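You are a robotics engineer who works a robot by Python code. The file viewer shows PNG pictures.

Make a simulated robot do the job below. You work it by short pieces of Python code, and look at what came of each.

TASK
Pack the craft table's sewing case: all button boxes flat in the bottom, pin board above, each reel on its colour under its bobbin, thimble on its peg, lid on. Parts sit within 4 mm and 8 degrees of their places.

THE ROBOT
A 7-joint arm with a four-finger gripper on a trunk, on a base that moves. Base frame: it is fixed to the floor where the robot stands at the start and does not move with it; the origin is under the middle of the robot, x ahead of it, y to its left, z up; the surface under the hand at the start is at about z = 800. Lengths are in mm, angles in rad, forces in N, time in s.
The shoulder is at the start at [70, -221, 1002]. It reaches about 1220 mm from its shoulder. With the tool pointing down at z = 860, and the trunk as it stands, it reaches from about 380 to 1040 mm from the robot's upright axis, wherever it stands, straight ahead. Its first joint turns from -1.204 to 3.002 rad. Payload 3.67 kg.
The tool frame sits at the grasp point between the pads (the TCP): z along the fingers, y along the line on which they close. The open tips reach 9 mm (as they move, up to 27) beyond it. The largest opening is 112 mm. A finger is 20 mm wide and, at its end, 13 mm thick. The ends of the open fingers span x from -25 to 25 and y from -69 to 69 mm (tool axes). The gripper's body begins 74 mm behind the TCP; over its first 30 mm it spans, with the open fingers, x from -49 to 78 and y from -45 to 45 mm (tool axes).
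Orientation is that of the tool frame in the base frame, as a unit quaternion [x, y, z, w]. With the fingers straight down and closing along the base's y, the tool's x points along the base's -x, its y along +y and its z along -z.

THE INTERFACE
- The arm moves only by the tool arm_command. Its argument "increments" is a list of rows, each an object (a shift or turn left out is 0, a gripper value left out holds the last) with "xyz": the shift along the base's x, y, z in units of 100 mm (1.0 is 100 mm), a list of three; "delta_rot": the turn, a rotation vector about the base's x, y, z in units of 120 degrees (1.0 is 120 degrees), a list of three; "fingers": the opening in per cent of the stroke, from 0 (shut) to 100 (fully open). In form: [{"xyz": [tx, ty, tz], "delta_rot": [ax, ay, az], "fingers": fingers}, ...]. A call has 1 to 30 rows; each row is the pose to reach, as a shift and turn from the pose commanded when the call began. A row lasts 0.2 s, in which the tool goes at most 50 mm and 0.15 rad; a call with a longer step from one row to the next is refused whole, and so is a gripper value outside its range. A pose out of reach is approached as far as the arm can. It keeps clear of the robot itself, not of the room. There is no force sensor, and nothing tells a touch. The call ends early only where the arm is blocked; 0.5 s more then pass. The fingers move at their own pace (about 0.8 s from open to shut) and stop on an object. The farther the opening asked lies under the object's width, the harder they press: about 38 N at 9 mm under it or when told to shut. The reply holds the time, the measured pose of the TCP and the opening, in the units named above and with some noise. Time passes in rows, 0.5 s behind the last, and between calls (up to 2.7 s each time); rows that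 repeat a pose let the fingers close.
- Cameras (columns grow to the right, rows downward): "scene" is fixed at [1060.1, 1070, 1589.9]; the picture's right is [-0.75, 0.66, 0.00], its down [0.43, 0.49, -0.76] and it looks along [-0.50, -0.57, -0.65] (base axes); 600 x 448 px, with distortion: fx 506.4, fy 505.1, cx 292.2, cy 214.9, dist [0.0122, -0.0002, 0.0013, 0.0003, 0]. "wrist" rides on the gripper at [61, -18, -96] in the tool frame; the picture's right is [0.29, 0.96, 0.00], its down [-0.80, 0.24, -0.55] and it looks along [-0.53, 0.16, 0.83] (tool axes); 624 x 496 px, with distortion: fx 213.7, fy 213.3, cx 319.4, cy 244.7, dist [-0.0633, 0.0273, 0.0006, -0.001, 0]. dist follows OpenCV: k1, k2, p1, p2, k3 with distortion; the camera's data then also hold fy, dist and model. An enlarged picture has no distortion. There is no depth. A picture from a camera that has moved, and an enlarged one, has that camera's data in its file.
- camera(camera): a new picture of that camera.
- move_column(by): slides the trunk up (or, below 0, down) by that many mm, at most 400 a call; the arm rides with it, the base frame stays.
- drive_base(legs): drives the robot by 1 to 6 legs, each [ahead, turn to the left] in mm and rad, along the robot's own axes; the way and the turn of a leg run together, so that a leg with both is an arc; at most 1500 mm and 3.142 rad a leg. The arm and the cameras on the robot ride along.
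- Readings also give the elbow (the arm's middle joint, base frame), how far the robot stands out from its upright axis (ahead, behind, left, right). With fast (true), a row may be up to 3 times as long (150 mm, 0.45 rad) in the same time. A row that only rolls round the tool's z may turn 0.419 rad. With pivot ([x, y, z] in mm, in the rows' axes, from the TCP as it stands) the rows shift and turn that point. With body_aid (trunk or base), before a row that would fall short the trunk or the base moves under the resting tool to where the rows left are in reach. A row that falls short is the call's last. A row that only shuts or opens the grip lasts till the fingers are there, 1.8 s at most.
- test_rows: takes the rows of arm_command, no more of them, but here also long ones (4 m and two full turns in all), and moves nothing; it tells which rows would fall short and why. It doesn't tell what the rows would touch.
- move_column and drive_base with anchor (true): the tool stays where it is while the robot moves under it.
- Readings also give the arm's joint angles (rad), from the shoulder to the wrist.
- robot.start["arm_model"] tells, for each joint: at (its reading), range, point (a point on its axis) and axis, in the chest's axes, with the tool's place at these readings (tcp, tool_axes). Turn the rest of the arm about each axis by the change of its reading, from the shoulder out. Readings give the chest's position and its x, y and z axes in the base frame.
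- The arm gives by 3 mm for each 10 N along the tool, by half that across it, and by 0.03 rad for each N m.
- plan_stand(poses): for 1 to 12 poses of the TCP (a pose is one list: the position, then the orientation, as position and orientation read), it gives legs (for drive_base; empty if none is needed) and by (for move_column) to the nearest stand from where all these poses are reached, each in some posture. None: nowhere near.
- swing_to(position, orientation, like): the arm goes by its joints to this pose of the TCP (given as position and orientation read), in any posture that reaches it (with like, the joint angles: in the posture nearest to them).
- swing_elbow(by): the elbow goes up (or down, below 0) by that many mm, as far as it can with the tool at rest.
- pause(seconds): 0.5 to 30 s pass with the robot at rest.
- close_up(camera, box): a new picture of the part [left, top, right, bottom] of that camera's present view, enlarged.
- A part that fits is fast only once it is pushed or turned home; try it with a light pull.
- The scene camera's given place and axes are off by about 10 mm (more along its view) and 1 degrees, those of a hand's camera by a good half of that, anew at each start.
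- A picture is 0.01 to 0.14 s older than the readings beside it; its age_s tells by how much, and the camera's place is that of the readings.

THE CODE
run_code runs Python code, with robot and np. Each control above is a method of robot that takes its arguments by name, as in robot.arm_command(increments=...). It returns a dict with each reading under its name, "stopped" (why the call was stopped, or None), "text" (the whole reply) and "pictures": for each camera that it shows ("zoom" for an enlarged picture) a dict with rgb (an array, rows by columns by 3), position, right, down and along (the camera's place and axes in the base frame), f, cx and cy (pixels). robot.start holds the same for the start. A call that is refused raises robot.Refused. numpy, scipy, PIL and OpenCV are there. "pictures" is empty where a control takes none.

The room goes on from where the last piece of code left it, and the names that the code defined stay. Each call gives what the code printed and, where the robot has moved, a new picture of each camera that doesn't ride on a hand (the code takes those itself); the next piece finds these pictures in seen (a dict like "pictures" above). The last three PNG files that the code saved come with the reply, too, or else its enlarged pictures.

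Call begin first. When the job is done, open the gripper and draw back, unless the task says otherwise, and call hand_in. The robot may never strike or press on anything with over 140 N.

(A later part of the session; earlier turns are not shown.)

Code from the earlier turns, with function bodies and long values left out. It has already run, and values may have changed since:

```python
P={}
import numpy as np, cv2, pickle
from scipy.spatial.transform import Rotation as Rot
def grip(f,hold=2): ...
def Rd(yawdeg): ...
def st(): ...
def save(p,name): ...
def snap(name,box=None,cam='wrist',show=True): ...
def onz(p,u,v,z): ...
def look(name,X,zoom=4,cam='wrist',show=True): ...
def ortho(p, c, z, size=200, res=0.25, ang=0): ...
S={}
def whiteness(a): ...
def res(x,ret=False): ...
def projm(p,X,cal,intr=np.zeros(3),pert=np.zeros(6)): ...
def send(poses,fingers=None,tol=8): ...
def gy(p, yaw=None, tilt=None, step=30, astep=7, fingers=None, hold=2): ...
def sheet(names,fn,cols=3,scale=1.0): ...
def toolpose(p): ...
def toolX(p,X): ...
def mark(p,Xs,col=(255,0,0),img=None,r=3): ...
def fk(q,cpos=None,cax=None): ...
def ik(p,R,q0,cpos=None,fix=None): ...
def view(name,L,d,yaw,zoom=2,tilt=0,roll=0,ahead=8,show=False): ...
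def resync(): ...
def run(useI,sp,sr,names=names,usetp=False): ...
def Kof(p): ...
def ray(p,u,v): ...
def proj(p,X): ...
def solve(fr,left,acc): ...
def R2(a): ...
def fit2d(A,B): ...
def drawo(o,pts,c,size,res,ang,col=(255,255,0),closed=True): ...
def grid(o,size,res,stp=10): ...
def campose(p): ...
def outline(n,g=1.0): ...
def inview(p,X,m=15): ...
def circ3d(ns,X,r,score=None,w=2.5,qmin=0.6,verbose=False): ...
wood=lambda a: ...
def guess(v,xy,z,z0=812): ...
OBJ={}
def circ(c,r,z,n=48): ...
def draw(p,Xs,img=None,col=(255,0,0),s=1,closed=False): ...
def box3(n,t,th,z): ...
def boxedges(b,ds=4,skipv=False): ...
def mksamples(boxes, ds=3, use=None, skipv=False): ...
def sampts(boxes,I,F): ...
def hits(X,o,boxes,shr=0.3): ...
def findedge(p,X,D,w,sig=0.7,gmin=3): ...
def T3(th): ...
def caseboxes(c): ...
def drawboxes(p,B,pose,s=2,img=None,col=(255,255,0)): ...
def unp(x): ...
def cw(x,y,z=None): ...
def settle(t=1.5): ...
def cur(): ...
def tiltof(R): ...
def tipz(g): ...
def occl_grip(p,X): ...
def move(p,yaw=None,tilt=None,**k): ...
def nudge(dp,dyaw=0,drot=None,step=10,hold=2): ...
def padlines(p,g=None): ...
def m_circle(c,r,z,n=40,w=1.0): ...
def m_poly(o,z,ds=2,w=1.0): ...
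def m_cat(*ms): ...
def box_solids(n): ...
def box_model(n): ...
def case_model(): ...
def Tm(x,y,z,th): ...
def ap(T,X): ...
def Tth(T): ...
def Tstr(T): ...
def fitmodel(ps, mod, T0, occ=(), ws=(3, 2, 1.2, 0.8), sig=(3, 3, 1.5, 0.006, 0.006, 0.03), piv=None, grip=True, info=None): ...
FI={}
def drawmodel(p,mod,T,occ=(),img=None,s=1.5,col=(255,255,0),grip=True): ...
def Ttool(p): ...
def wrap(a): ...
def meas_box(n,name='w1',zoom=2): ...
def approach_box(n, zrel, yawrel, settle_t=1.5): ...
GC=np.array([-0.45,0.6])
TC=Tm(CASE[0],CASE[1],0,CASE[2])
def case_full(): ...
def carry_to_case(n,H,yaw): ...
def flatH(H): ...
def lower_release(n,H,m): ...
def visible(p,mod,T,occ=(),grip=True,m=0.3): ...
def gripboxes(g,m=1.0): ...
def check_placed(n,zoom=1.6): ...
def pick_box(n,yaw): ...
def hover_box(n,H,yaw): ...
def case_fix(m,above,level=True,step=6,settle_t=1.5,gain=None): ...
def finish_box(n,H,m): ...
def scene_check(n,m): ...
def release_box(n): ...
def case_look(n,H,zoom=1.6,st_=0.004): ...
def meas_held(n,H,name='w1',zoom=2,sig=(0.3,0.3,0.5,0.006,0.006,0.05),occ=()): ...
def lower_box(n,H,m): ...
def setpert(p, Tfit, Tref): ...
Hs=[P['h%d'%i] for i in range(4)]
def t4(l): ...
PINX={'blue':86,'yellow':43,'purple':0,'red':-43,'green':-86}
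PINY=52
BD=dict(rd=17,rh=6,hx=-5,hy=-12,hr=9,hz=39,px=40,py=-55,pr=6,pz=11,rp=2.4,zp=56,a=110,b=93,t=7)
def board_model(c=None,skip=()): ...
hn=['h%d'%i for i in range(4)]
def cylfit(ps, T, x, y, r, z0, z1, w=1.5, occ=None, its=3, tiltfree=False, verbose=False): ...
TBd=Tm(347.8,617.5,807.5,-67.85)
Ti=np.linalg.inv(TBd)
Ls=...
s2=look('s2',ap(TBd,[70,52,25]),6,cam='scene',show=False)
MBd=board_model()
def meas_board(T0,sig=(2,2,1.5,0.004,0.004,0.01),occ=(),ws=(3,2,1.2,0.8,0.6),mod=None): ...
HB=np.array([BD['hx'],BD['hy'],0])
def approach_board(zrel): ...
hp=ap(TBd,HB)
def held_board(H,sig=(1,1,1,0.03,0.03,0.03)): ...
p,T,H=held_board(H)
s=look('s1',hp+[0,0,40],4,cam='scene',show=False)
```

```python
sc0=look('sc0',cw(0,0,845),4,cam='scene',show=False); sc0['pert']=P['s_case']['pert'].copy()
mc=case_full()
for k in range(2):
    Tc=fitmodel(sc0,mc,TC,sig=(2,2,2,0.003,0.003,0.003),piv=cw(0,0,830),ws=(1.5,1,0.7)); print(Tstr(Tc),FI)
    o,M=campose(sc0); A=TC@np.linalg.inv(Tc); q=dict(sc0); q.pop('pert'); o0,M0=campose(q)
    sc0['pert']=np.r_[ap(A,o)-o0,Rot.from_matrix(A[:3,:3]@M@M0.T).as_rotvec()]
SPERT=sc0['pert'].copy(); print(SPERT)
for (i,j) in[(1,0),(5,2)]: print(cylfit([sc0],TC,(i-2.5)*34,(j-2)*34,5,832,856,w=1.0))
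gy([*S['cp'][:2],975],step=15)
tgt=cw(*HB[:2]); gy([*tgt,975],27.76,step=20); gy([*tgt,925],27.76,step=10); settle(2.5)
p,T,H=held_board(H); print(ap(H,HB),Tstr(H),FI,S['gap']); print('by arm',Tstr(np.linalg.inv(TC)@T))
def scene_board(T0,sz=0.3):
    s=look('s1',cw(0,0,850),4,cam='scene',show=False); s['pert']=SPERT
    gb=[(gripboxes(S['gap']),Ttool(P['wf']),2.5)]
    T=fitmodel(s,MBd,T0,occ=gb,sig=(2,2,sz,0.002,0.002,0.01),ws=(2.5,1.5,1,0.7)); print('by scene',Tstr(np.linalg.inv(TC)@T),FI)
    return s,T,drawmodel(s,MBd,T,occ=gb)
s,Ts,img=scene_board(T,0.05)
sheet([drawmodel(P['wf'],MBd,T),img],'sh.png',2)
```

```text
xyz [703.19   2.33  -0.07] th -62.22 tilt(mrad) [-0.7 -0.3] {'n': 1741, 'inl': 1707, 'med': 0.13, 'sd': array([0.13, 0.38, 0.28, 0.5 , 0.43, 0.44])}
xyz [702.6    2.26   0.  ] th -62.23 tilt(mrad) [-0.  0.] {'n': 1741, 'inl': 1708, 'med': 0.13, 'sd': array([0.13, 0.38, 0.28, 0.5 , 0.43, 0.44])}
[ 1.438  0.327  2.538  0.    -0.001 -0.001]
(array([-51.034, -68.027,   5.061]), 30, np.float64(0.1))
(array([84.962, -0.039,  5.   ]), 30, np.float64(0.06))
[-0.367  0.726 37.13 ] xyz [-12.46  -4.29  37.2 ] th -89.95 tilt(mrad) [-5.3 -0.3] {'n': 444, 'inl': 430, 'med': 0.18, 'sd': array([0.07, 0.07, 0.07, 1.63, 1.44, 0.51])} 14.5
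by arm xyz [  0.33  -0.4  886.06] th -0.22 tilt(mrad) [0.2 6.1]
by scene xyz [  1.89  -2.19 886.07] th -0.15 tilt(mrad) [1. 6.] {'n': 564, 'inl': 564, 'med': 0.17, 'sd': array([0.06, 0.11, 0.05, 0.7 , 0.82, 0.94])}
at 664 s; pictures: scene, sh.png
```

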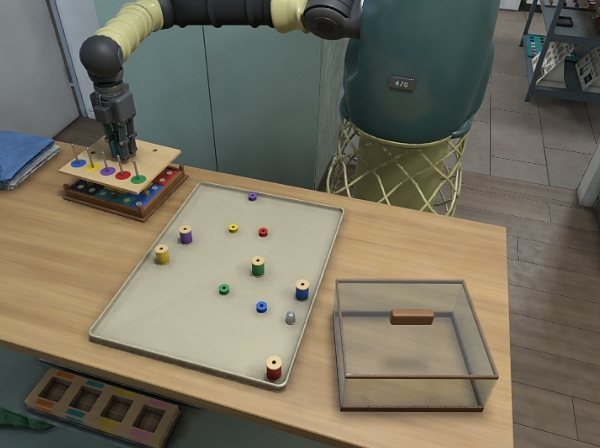

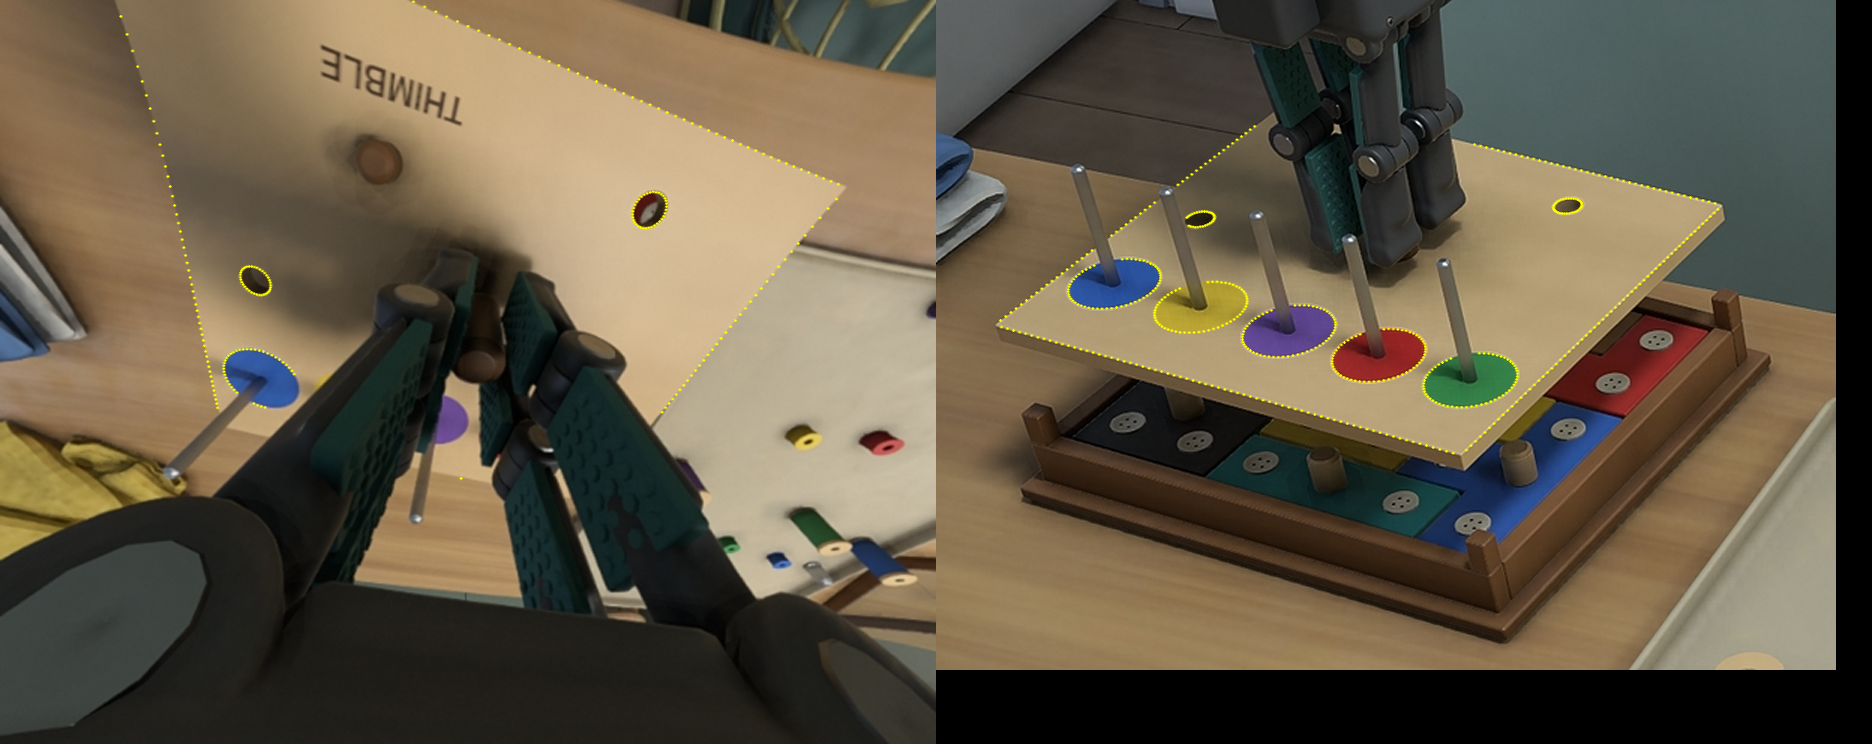

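```python
def board_fix(rel,ztop,xy=None,gain=1.0,level=True,step=4):
    e=rel[:2,3] if xy is None else np.array(xy); dp=TC[:3,:3]@np.array([-e[0]*gain,-e[1]*gain,ztop-rel[2,3]])
    dr=np.cross((TC@rel)[:3,2],[0,0,1.])*(0.7 if level else 0); dr[2]=-np.radians(Tth(rel))*gain
    t,R=cur(); dp=dp-np.cross(dr,(TC@rel)[:3,3]-t); nudge(dp,drot=dr,step=step); settle(1.5)
rel=np.linalg.inv(TC)@T
board_fix(rel,871.5,xy=(0.6,-0.7))
p,T,H=held_board(H); print(Tstr(H)); print('by arm',Tstr(np.linalg.inv(TC)@T)); s,Ts,img=scene_board(T,0.05)
def hole_views(T):
    ims=[]
    for k,h in enumerate([(-51,-68),(85,0)]):
        p=look('hole%d'%k,ap(T,[*h,0]),8,show=False)
        a=draw(p,[ap(T,circ(h,6,0)),ap(T,circ(h,6,-6.5))],col=(0,255,255))
        a=draw(p,[ap(TC,circ(h,5,859.8)),ap(TC,circ(h,3,862))],img=a); ims+= [a,np.clip((p['rgb']/255.)**0.6*255,0,255).astype(np.uint8)]
    return ims
sheet(hole_views(T),'sh.png',2)
a=draw(sc0,[ap(TC,circ(h,r,z)) for h in[(-51,-68),(85,0)] for r,z in[(5,859.8),(3,862)]],s=4); u=(proj(sc0,ap(TC,[[-51,-68,855],[85,0,855]]))*4).astype(int)
sheet([a[v-120:v+120,uu-120:uu+120] for uu,v in u],'sh2.png',2,1.5)
```

```text
xyz [-12.48  -4.35  37.15] th -89.96 tilt(mrad) [-5.1 -1.7]
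by arm xyz [  0.36   0.44 872.83] th -0.13 tilt(mrad) [0.  5.3]
by scene xyz [  0.46  -0.46 872.84] th -0.19 tilt(mrad) [1.6 5.4] {'n': 563, 'inl': 563, 'med': 0.13, 'sd': array([0.06, 0.11, 0.05, 0.71, 0.8 , 0.92])}
at 666 s; pictures: scene, sh.png, sh2.png
```

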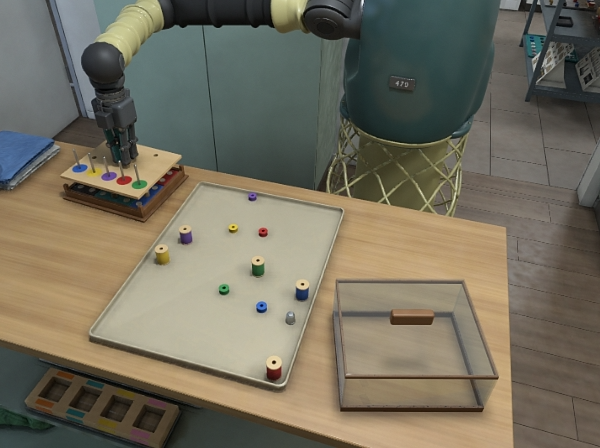

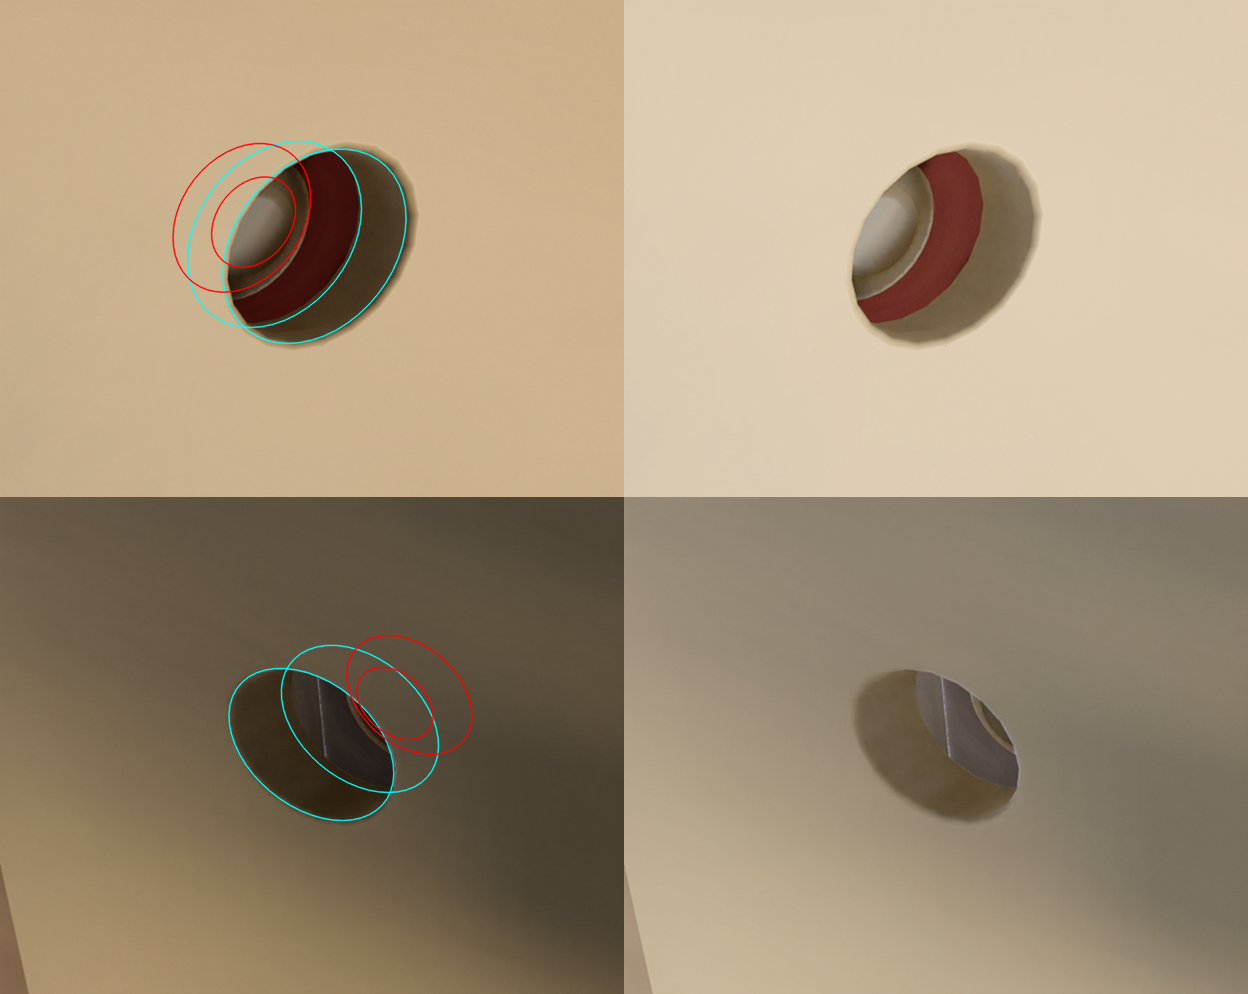

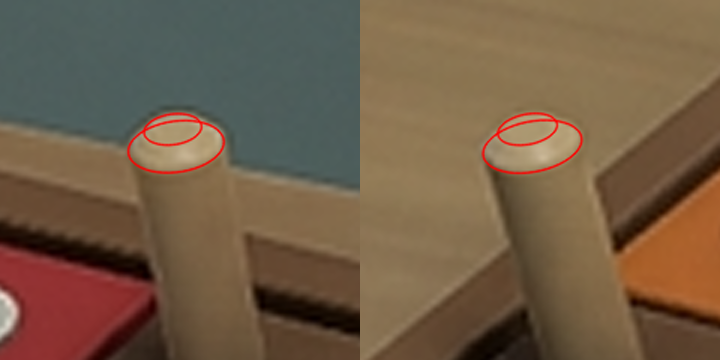

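```python
H0=H.copy()
rel=np.linalg.inv(TC)@T; board_fix(rel,865,xy=(0.4,0.0),gain=0.8,step=3)
p,T,H=held_board(H0); print(Tstr(H)); print('by arm',Tstr(np.linalg.inv(TC)@T)); s,Ts,img=scene_board(T,0.05); ims=hole_views(T)
sheet([ims[1],ims[3]],'sh.png',2)
```

```text
xyz [-12.43  -4.34  37.16] th -89.94 tilt(mrad) [-5.8 -0.2]
by arm xyz [ -1.18   1.08 863.77] th 0.22 tilt(mrad) [-3.9 -4.6]
by scene xyz [  1.31  -1.53 863.79] th 0.34 tilt(mrad) [-4.3 -2.9] {'n': 557, 'inl': 552, 'med': 0.19, 'sd': array([0.07, 0.11, 0.05, 0.74, 0.86, 0.97])}
at 669 s; pictures: scene, sh.png
```

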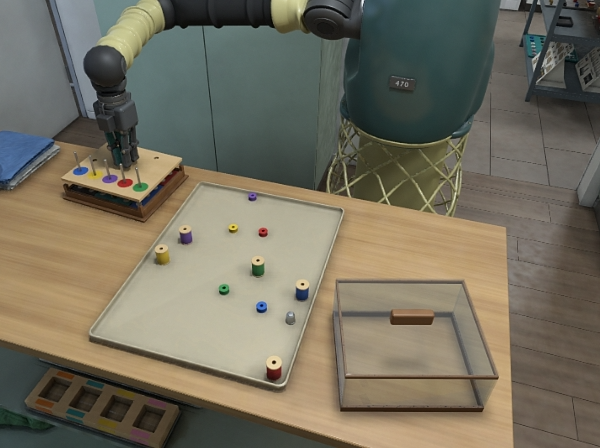

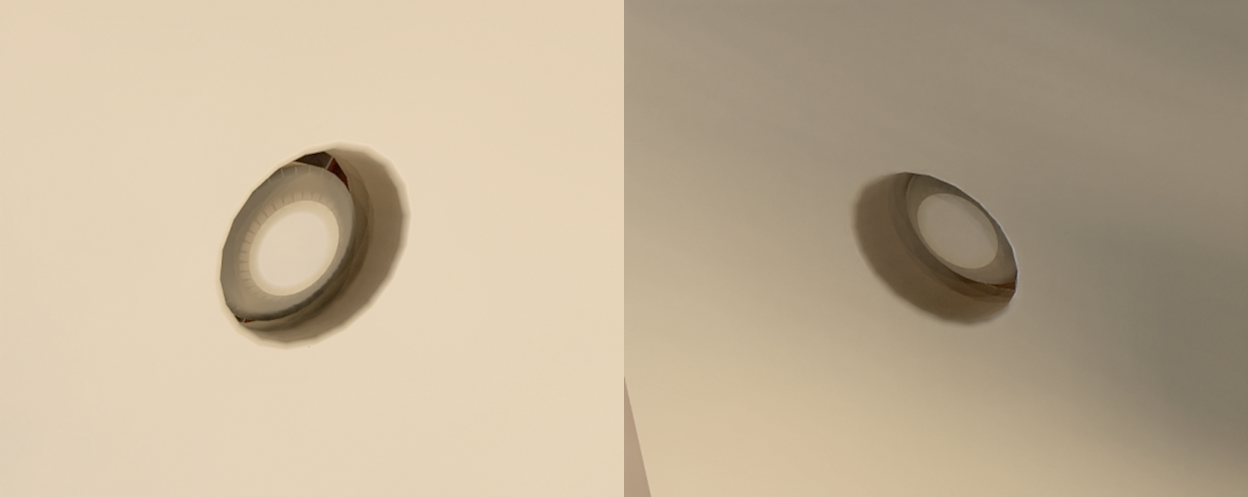

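```python
def scene_board_z(T0):
    s=look('s1',cw(0,0,850),4,cam='scene',show=False); s['pert']=SPERT
    gb=[(gripboxes(S['gap']),Ttool(P['wf']),2.5)]
    T0=T0.copy(); T0[:2,3]=TC[:2,3]
    T=fitmodel(s,MBd,T0,occ=gb,sig=(0.3,0.3,3,0.004,0.004,0.01),ws=(2.5,1.5,1,0.7)); print('by scene (xy held)',Tstr(np.linalg.inv(TC)@T),FI['inl'])
    return s,T,drawmodel(s,MBd,T,occ=gb)
s,Ts,img=scene_board_z(T)
for dz in(-7,-5):
    nudge([0,0,dz],dyaw=-0.1 if dz==-7 else 0,step=2.5); settle(1.5)
    p,T,H=held_board(H0); print(Tstr(H)); print('by arm',Tstr(np.linalg.inv(TC)@T)); s,Ts,img=scene_board_z(T)
ims=hole_views(T); sheet([ims[1],ims[3]],'sh.png',2,0.7); save(img,'sh2.png')
```

```text
by scene (xy held) xyz [ -0.21  -0.02 865.21] th 0.28 tilt(mrad) [-3.  -3.2] 557
xyz [-12.48  -4.37  37.18] th -89.95 tilt(mrad) [-7.1 -0.3]
by arm xyz [ -0.25  -0.5  856.62] th 0.19 tilt(mrad) [-3.7 -3. ]
by scene (xy held) xyz [ -0.39  -0.22 857.74] th 0.28 tilt(mrad) [-3.  -2.8] 547
xyz [-12.47  -4.43  37.24] th -89.97 tilt(mrad) [-6.2 -0.8]
by arm xyz [ -1.05  -0.31 852.41] th 0.30 tilt(mrad) [-4.1 -2. ]
by scene (xy held) xyz [ -0.5   -0.36 853.  ] th 0.28 tilt(mrad) [-3.  -2.4] 544
at 674 s; pictures: scene, sh.png, sh2.png
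```

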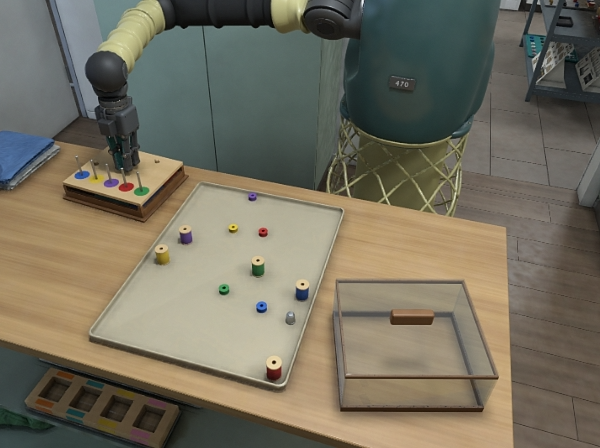

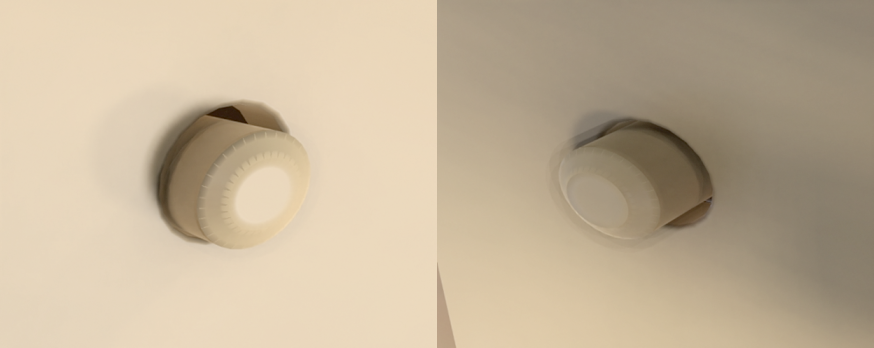

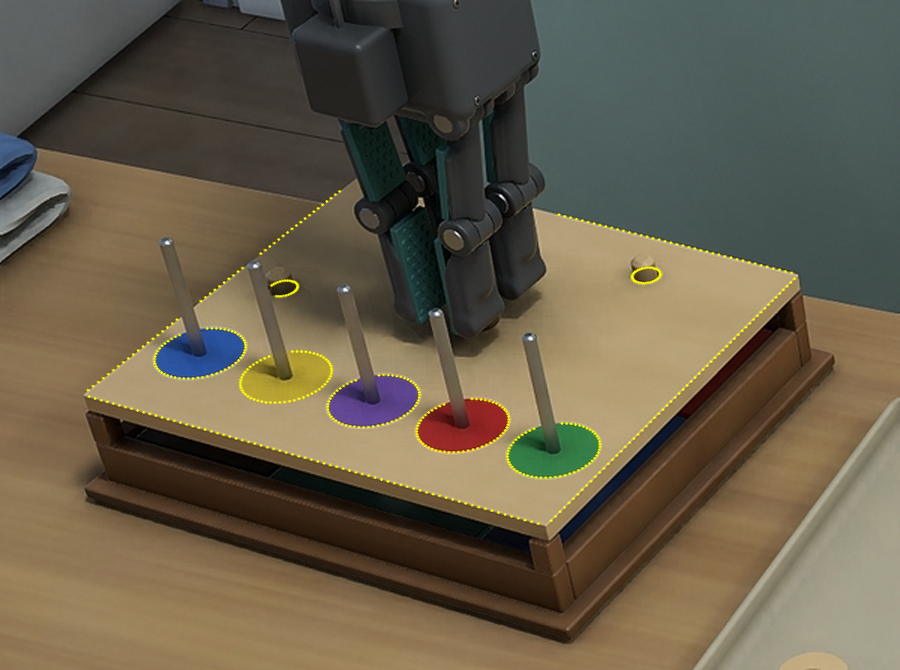

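```python
nudge(TC[:3,:3]@np.array([0.5,0.3,-1.2]),dyaw=-0.25,step=2); settle(1.5)
p,T,H=held_board(H0); print('by arm',Tstr(np.linalg.inv(TC)@T)); s,Ts,img=scene_board_z(T)
nudge([0,0,-1.5],step=2); settle(1.5)
p,T,H=held_board(H0); print(Tstr(H)); print('by arm',Tstr(np.linalg.inv(TC)@T)); s,Ts,img=scene_board_z(T)
grip(30,4); settle(0.5); nudge([0,0,45],step=8); nudge([0,0,60],step=15); settle(1.5)
snap('wf',show=False); s,Ts,img=scene_board_z(Ts)
s=look('s2',cw(-60,60,840),6,cam='scene',show=False); sheet([s['rgb']],'sh.png',1,2)
```

```text
by arm xyz [  0.58  -0.08 850.92] th -0.35 tilt(mrad) [-1.2 -1.8]
by scene (xy held) xyz [  0.08   0.21 852.38] th -0.28 tilt(mrad) [ 0.4 -2.1] 543
xyz [-12.45  -4.41  37.25] th -89.97 tilt(mrad) [-6.7 -2.4]
by arm xyz [  0.55  -0.19 850.96] th -0.35 tilt(mrad) [-1.  -1.9]
by scene (xy held) xyz [  0.06   0.19 852.37] th -0.27 tilt(mrad) [ 0.3 -2.1] 543
by scene (xy held) xyz [  0.06   0.2  852.37] th -0.27 tilt(mrad) [ 0.5 -2.2] 581
at 685 s; pictures: scene, sh.png
```

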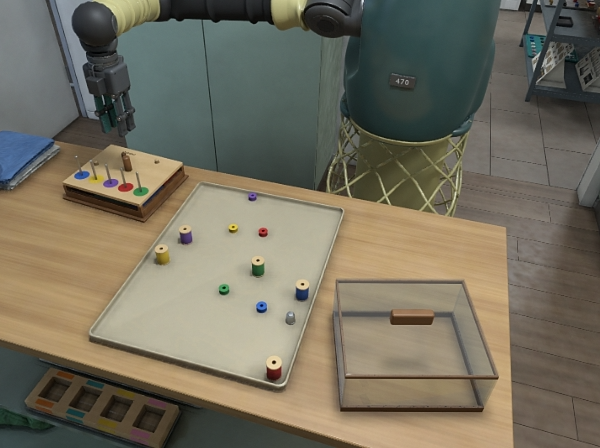

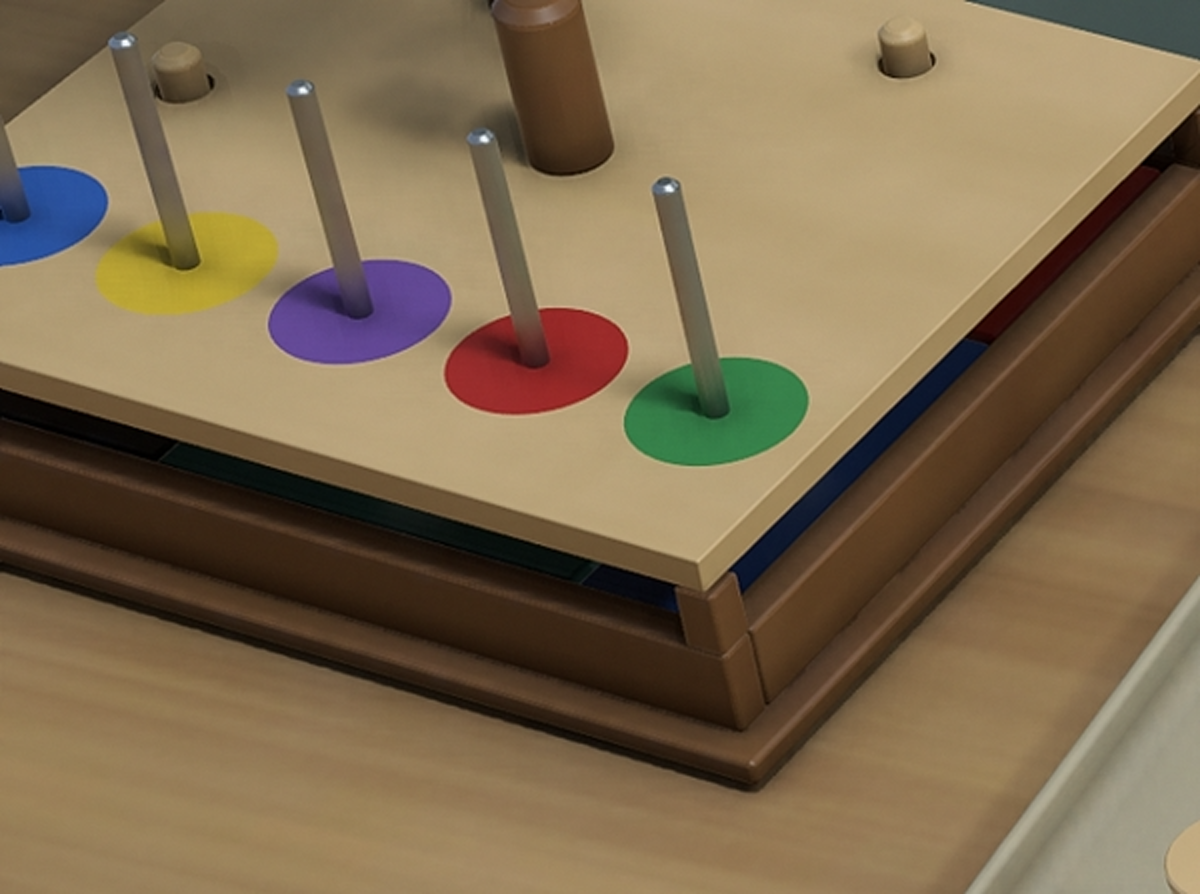

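```python
def board_model2(skip=()):
    c=BD; o=np.array([[-1,-1],[1,-1],[1,1],[-1,1.]])*[c['a'],c['b']]
    ms=[m_poly(o,0,3,0.5)]+[m_circle((x,PINY),c['rd'],0.1,72) for k,x in PINX.items()]
    B=[[-c['a'],-c['b'],-7,c['a'],c['b'],-0.0]]
    B+=[[x-2.6,PINY-2.6,0,x+2.6,PINY+2.6,56] for x in PINX.values()]
    B+=[[c['hx']-10,c['hy']-10,0,c['hx']+10,c['hy']+10,41],[c['px']-7,c['py']-7,0,c['px']+7,c['py']+7,13]]
    for h in[(85,0),(-51,-68)]: B.append([h[0]-6,h[1]-6,0,h[0]+6,h[1]+6,11])
    return dict(m=m_cat(*ms),B=B)
def m_sil(o,x,y,r,z0,z1,n=12,w=1.0):
    d=o[:2]-np.array([x,y]); L=np.linalg.norm(d)
    if L<r*1.5: return np.zeros((0,3)),np.zeros((0,3)),np.zeros(0)
    a0=np.arctan2(d[1],d[0]); da=np.arccos(r/L); zs=np.linspace(z0,z1,n)
    X=np.concatenate([np.c_[np.tile([x+r*np.cos(a0+s*da),y+r*np.sin(a0+s*da)],(n,1)),zs] for s in(-1,1)])
    return X,np.tile([0,0,1.],(2*n,1)),np.full(2*n,w)
ON={k:0 for k in PINX}   # height of what is on each pin
def board_full(p,T):
    mod=board_model2(); o=ap(np.linalg.inv(T),campose(p)[0]); ms=[mod['m']]; B=list(mod['B'])
    for i,(k,x) in enumerate(PINX.items()):
        B[1+i]=[x-1.8,PINY-1.8,0,x+1.8,PINY+1.8,56]
        if ON[k]<50: ms.append(m_sil(o,x,PINY,2.62,ON[k]+4,53,max(4,int((49-ON[k])/2.5))))
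        if ON[k]>0: B.append([x-15,PINY-15,0,x+15,PINY+15,39])
        if ON[k]>40: B.append([x-12,PINY-12,0,x+12,PINY+12,50])
    B[6]=[BD['hx']-6.2,BD['hy']-6.2,0,BD['hx']+6.2,BD['hy']+6.2,40]
    ms.append(m_sil(o,BD['hx'],BD['hy'],8.88,4,35,12,0.7))
    return dict(m=m_cat(*ms),B=B)
TBd=TC@Tm(0.06,0.2,851.6,-0.27)
view('i0',ap(TBd,[0,20,10]),250,117.76,1.7,ahead=18)
p=P['i0']; mod=board_full(p,TBd); T=fitmodel(p,mod,TBd,sig=(2,2,1.5,0.003,0.003,0.01),ws=(3,2,1.2,0.8,0.6)); print(Tstr(np.linalg.inv(TC)@T),FI)
img=drawmodel(p,mod,T)
s=look('s1',OBJ['R_yellow']-[0,0,20],12,cam='scene',show=False); s2=look('s2',OBJ['B_purple'],10,cam='scene',show=False)
c=OBJ['R_yellow']
a=draw(s,[circ(c,13.4,843.2),circ(c,13.4,805.5),circ(c,3.5,843.2)])
sheet([a,s['rgb'],s2['rgb']],'sh2.png',3); save(img,'sh.png')
print(cylfit([s],Tm(0,0,0,0),c[0],c[1],12.8,812,836,w=1.0))
```

```text
i0 err [ 0.69 -0.42 -1.22] [ 3.6 -0.9 -2.7] [ 2.55   1.599  0.737  1.915 -1.543 -1.71  -1.194] 1162.3
xyz [ -0.33   0.   850.75] th -0.25 tilt(mrad) [ 0.7 -0.3] {'n': 430, 'inl': 429, 'med': 0.1, 'sd': array([0.05, 0.08, 0.24, 1.9 , 1.62, 0.97])}
(array([766.025, 298.595,  12.712]), 31, np.float64(0.04))
at 689 s; pictures: scene, sh2.png, sh.png
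```

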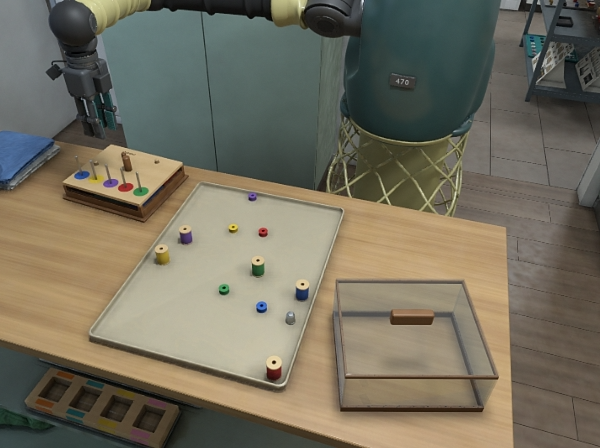

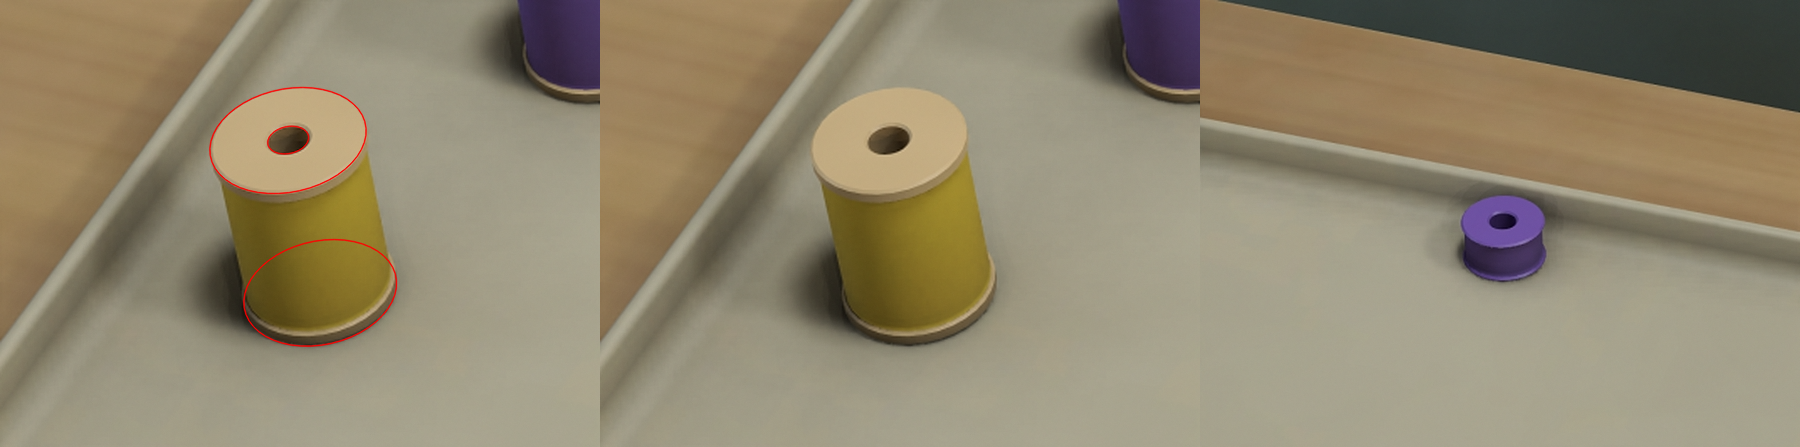

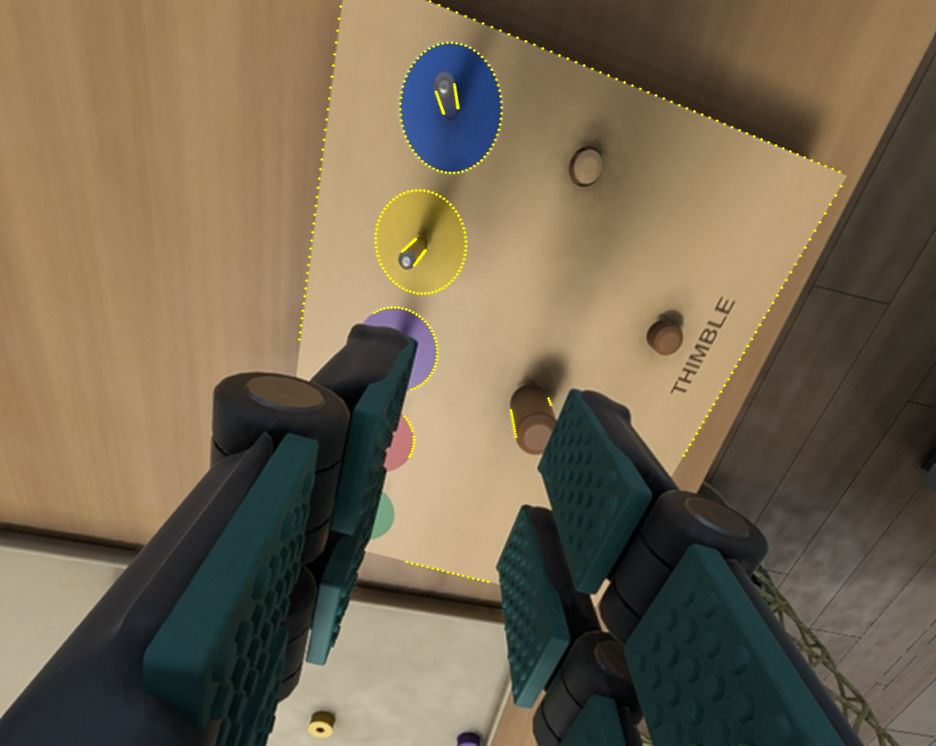

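```python
TBd=TC@Tm(-0.1,0.1,851.4,-0.26)
def round_model(kind,p=None,T=None):   # origin: centre of top face
    if kind=='R':
        ms=[m_circle((0,0),13.4,-0.3,72),m_circle((0,0),3.55,0,36),m_circle((0,0),13.4,-37.4,72,0.6)]; h=37.7; r=13.4
    elif kind=='B':
        ms=[m_circle((0,0),10.4,-0.2,72),m_circle((0,0),3.48,0,36),m_circle((0,0),10.4,-10.9,72,0.6)]; h=11.1; r=10.4
    X,D,W=m_cat(*ms); keep=np.ones(len(X),bool)
    if p is not None:
        o=ap(np.linalg.inv(T),campose(p)[0]); low=X[:,2]<-5
        keep=~low|(((o[:2]-X[:,:2])*X[:,:2]).sum(1)/r>0.12*np.linalg.norm(o[:2]))
    return dict(m=(X[keep],D[keep],W[keep]),B=[])
RS={'R':(13.4,37.7),'B':(10.4,11.1)}
def solid(kind): r,h=RS[kind]; return [[-r,-r,-h,r,r,0]]
def meas_round(kind,T0,sig=(2,2,1.0,0.002,0.002,1e-4),ws=(2.5,1.5,0.8,0.5),zoom=4,name='w2'):
    p=look(name,ap(T0,[0,0,-RS[kind][1]/3]),zoom,show=False); mod=round_model(kind,p,T0)
    T=fitmodel(p,mod,T0,sig=sig,ws=ws); return p,T,mod
def approach_round(kind,X,zrel,yaw,gc=None,zoom=4):
    gc=GC if gc is None else np.array(gc)
    p,T,mod=meas_round(kind,Tm(*X,0),zoom=zoom); t,R=toolpose(p); Rw=Rd(yaw); want=T[:3,3]-Rw.apply([*gc,zrel]); dp=want-t; dr=(Rw*R.inv()).as_rotvec()
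    print(' in tool',(np.linalg.inv(Ttool(p))@T)[:3,3].round(2),'world',T[:3,3].round(2),FI['inl'],FI['n'],'dp',dp.round(2)); assert np.abs(dp[:2]).max()<6 and FI['inl']>25
    nudge(dp,drot=dr,step=8); settle(1.5); return T[:3,3]
def pick_reel(k,yaw,zg=4):
    X=OBJ['R_'+k].copy(); X[2]=843.2
    gy([*S['cp'][:2],max(S['cp'][2],975)],fingers=38,step=20); gy([*X[:2],975],yaw); gy([*X[:2],900],yaw,step=15); settle(2)
    X=approach_round('R',X,35,yaw); X=approach_round('R',X,zg,yaw)
    p,T,mod=meas_round('R',Tm(*X,0)); H=np.linalg.inv(Ttool(p))@T; print(' open',H[:3,3].round(2),FI['inl'])
    assert np.abs(H[:2,3]-GC).max()<1.5
    for f in(26,21,14): grip(f,3); print(S['gap'],end=' ')
    settle(0.5); p,T,mod=meas_round('R',T,sig=(1,1,0.5,0.02,0.02,1e-4),ws=(1.5,0.8,0.5)); H=np.linalg.inv(Ttool(p))@T; print(' gripped',Tstr(H),FI)
    nudge([0,0,30],step=6); settle(1.0)
    p,T,mod=meas_round('R',Ttool(snap('tmp',show=False))@H,sig=(1,1,0.5,0.02,0.02,1e-4),ws=(1.5,0.8,0.5)); H=np.linalg.inv(Ttool(p))@T; print(' lifted',Tstr(H),FI,S['gap'])
    s=look('s1',T[:3,3]-[0,0,10],6,cam='scene',show=False)
    sheet([drawmodel(p,mod,T),cv2.resize(s['rgb'],None,fx=1.5,fy=1.5)],'sh.png',2,0.8); return H
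H=pick_reel('green',117.76)
```

```text
in tool [ 2.33  1.02 56.17] world [639.38 483.61 843.07] 4 7 dp [  0.93  -2.48 -21.18]
Traceback (most recent call last):
  File "code68", line 35, in <module>
    H=pick_reel('green',117.76)
  File "code68", line 26, in pick_reel
    X=approach_round('R',X,35,yaw); X=approach_round('R',X,zg,yaw)
  File "code68", line 21, in approach_round
    print(' in tool',(np.linalg.inv(Ttool(p))@T)[:3,3].round(2),'world',T[:3,3].round(2),FI['inl'],FI['n'],'dp',dp.round(2)); assert np.abs(dp[:2]).max()<6 and FI['inl']>25
                                                                                                                                     ^^^^^^^^^^^^^^^^^^^^^^^^^^^^^^^^^^^^^^^
AssertionError
at 698 s; pictures: scene, 1034_zoom.png
```

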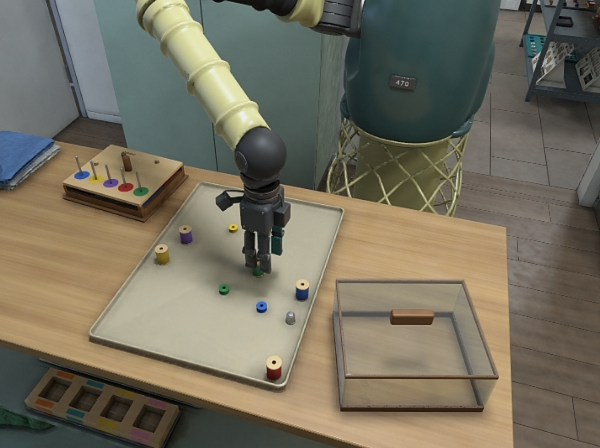

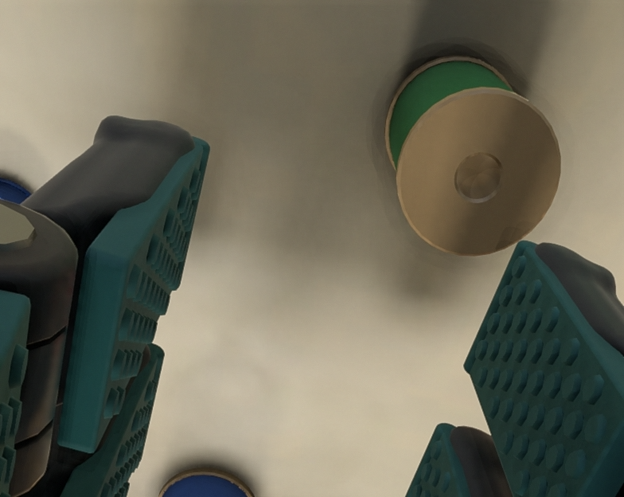

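```python
p=P['w2']; Xg=onz(p,479,172,843.2); print('now',Xg)
p=P['s_tray1']; print('start',onz(p,329,339,843.2))
ims=[]
for n in ['c0','c1','c6','c7','c8']+['d%d'%i for i in (0,3,4,5,6,7,8,9,10,11,13,14)]:
    o=ortho(P[n],(640,475),843.2,100,0.5,0); drawo(o,circ(Xg,13.4,0),(640,475),100,0.5,0,(255,0,0)); drawo(o,circ((639.65,486.6),13.4,0),(640,475),100,0.5,0); cv2.putText(o,n,(5,15),0,0.5,(255,255,255),1); ims.append(o)
sheet(ims,'sh.png',6)
```

```text
now [632.179 453.961 843.2  ]
start [639.735 485.374 843.2  ]
at 698 s; pictures: sh.png
```

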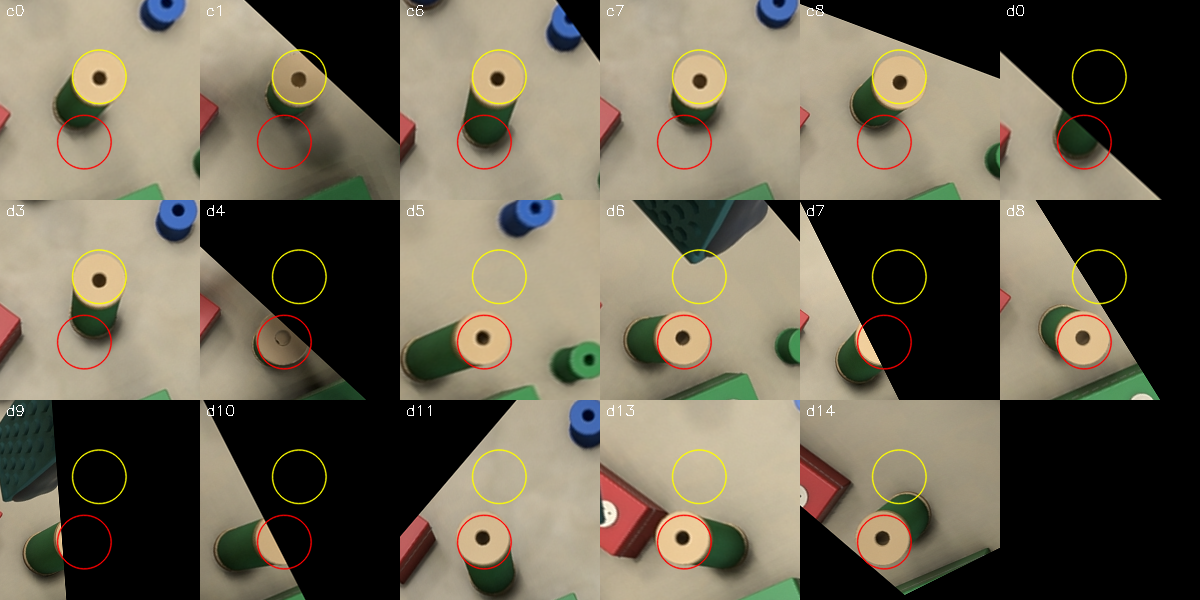

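```python
gy([*S['cp'][:2],1000],117.76,fingers=100,step=20)
view('j0',np.array([680,560,825.]),290,100,1.8,ahead=14); view('j1',np.array([640,330,825.]),300,100,1.6,ahead=14); view('j2',np.array([560,300,825.]),260,20,1.8,ahead=14)
OBJ['R_green']=np.array([632.2,454,843.2]); OBJ['T']=np.array([660.5,595.5,826.5])
s=look('s1',[640,450,820],2.2,cam='scene',show=False)
ims=[]
for p in [P['j0'],P['j1'],P['j2'],s]:
    Ls=[circ(X,{'R':13.4,'B':10.4,'T':4}[k[0]],{'R':843.2,'B':816.7,'T':826.5}[k[0]]) for k,X in OBJ.items() if inview(p,X,0)]
    ims.append(draw(p,Ls))
sheet(ims,'sh.png',2)
```

```text
j0 err [ 0.42 -0.14 -2.28] [ 2.8 -2.4 -0.7] [ 2.114  0.517  0.922  1.635 -1.101 -1.216 -0.337] 1158.7
j1 err [ 1.62 -1.58 -2.54] [ 2.5 -3.9 -1.6] [ 2.347  0.955  0.766  2.035 -1.243 -1.276 -0.36 ] 1160.1
j2 err [ 0.07 -1.85 -2.33] [-7.1  0.1  0.1] [ 2.477  0.937  0.586  2.246 -1.279 -1.145  1.173] 1157.4
at 712 s; pictures: scene, sh.png
```

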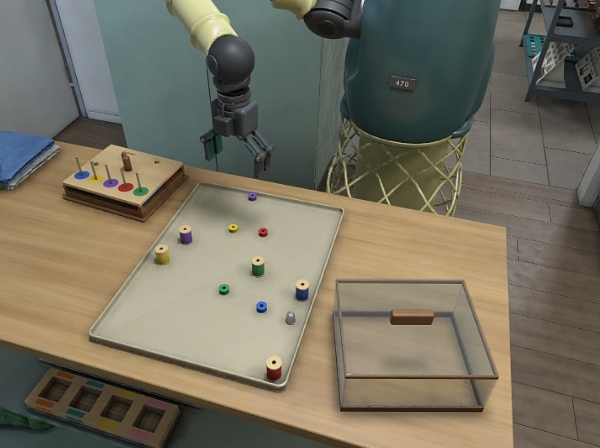

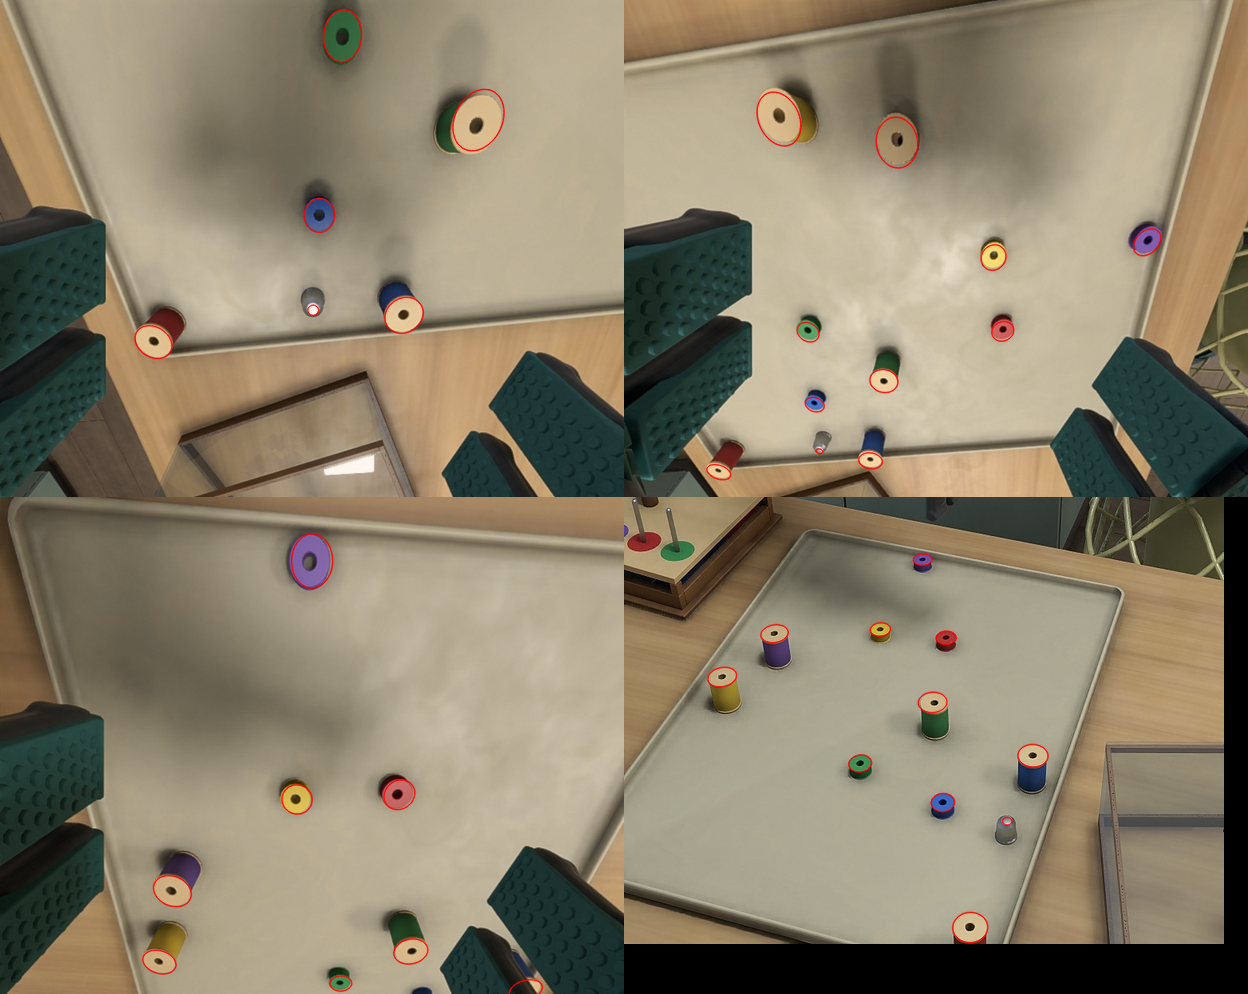

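```python
OBJ['R_green']=np.array([631.6,455.2,843.2])
H=pick_reel('green',117.76)
```

```text
in tool [-1.48  0.41 54.76] world [631.89 455.21 844.56] 93 121 dp [ -0.29   0.79 -19.76]
 in tool [-0.1   0.74 34.64] world [631.73 455.68 844.78] 90 111 dp [  0.17  -0.24 -30.64]
 open [-2.24  0.41  6.04] 69
Traceback (most recent call last):
  File "code71", line 3, in <module>
    H=pick_reel('green',117.76)
  File "code68", line 28, in pick_reel
    assert np.abs(H[:2,3]-GC).max()<1.5
           ^^^^^^^^^^^^^^^^^^^^^^^^^^^^
AssertionError
at 726 s; pictures: scene, 1060_zoom.png, 1064_zoom.png, 1068_zoom.png
```

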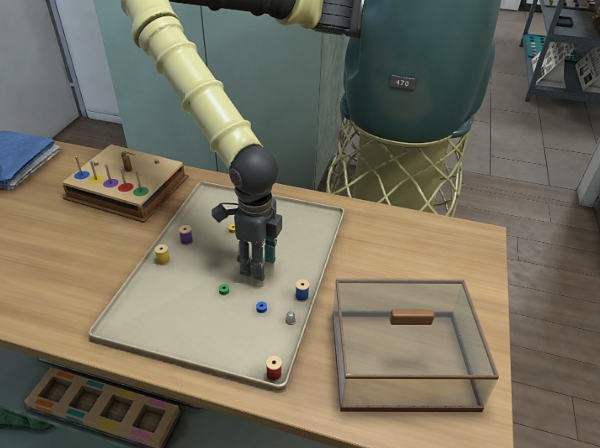

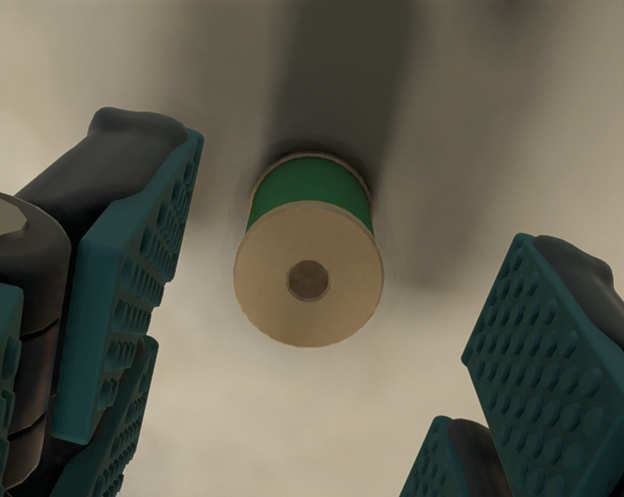

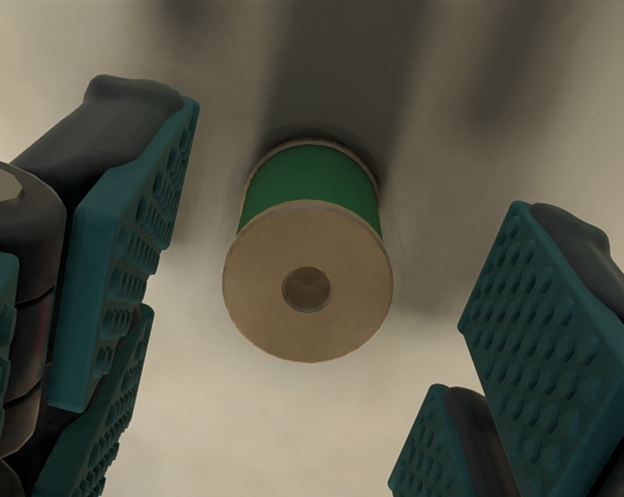

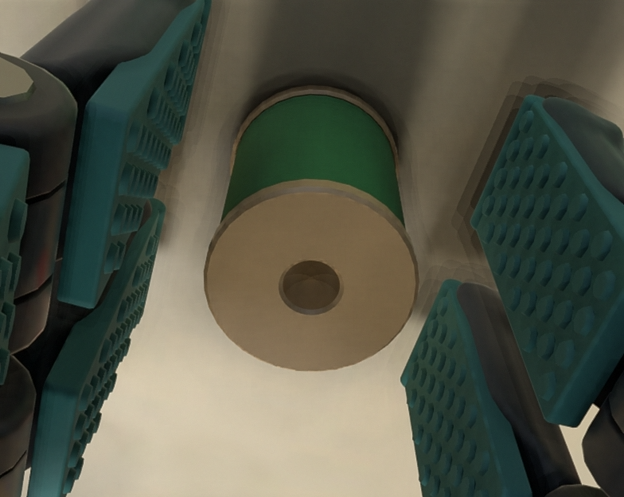

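```python
def arc(o,r,z,side,n=90,w=1.0,mg=0.15):
    X,D,W=m_circle((0,0),r,z,n,w); s=((o[:2]-X[:,:2])*X[:,:2]).sum(1)/r/np.linalg.norm(o[:2])
    k=(s>mg) if side=='near' else (s<-mg*0.3); return X[k],D[k],W[k]
def round_model(kind,p,T):
    o=ap(np.linalg.inv(T),campose(p)[0])
    if kind=='R':
        ms=[arc(o,13.42,-0.25,'far'),arc(o,13.45,-2.3,'near'),arc(o,12.7,-35.5,'near',w=0.7,mg=0.4),arc(o,13.45,-37.7,'near',w=0.5),m_sil(o,0,0,12.7,-33,-10,12,0.8)]
    elif kind=='B':
        ms=[arc(o,10.45,-0.15,'far'),arc(o,10.45,-10.8,'near',w=0.7),m_circle((0,0),3.5,-0.1,36,0.7),arc(o,10.4,-0.5,'near',w=0.4)]
    return dict(m=m_cat(*ms),B=[])
RS['R']=(13.5,38)
p=P['w2']; T0=Tm(631.7,455.7,843.4,0); mod=round_model('R',p,T0)
for sg in(0.002,0.03):
    T=fitmodel(p,mod,T0,sig=(2,2,2,sg,sg,1e-4),ws=(2.5,1.5,0.8,0.5,0.3)); print(Tstr(T),FI,Tstr(np.linalg.inv(Ttool(p))@T))
save(drawmodel(p,mod,T,s=2),'sh.png')
```

```text
xyz [631.95 455.13 842.91] th 0.00 tilt(mrad) [-0.3  1.3] {'n': 164, 'inl': 160, 'med': 0.22, 'sd': array([0.04, 0.04, 0.09, 1.3 , 1.3 , 0.1 ])} xyz [-0.58  0.03  4.01] th -62.20 tilt(mrad) [1.2 2.6]
xyz [631.95 455.14 842.91] th 0.00 tilt(mrad) [-0.4  2.4] {'n': 163, 'inl': 159, 'med': 0.18, 'sd': array([0.04, 0.04, 0.09, 1.69, 1.7 , 0.1 ])} xyz [-0.59  0.02  4.01] th -62.20 tilt(mrad) [0.1 2.1]
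at 726 s; pictures: sh.png
```

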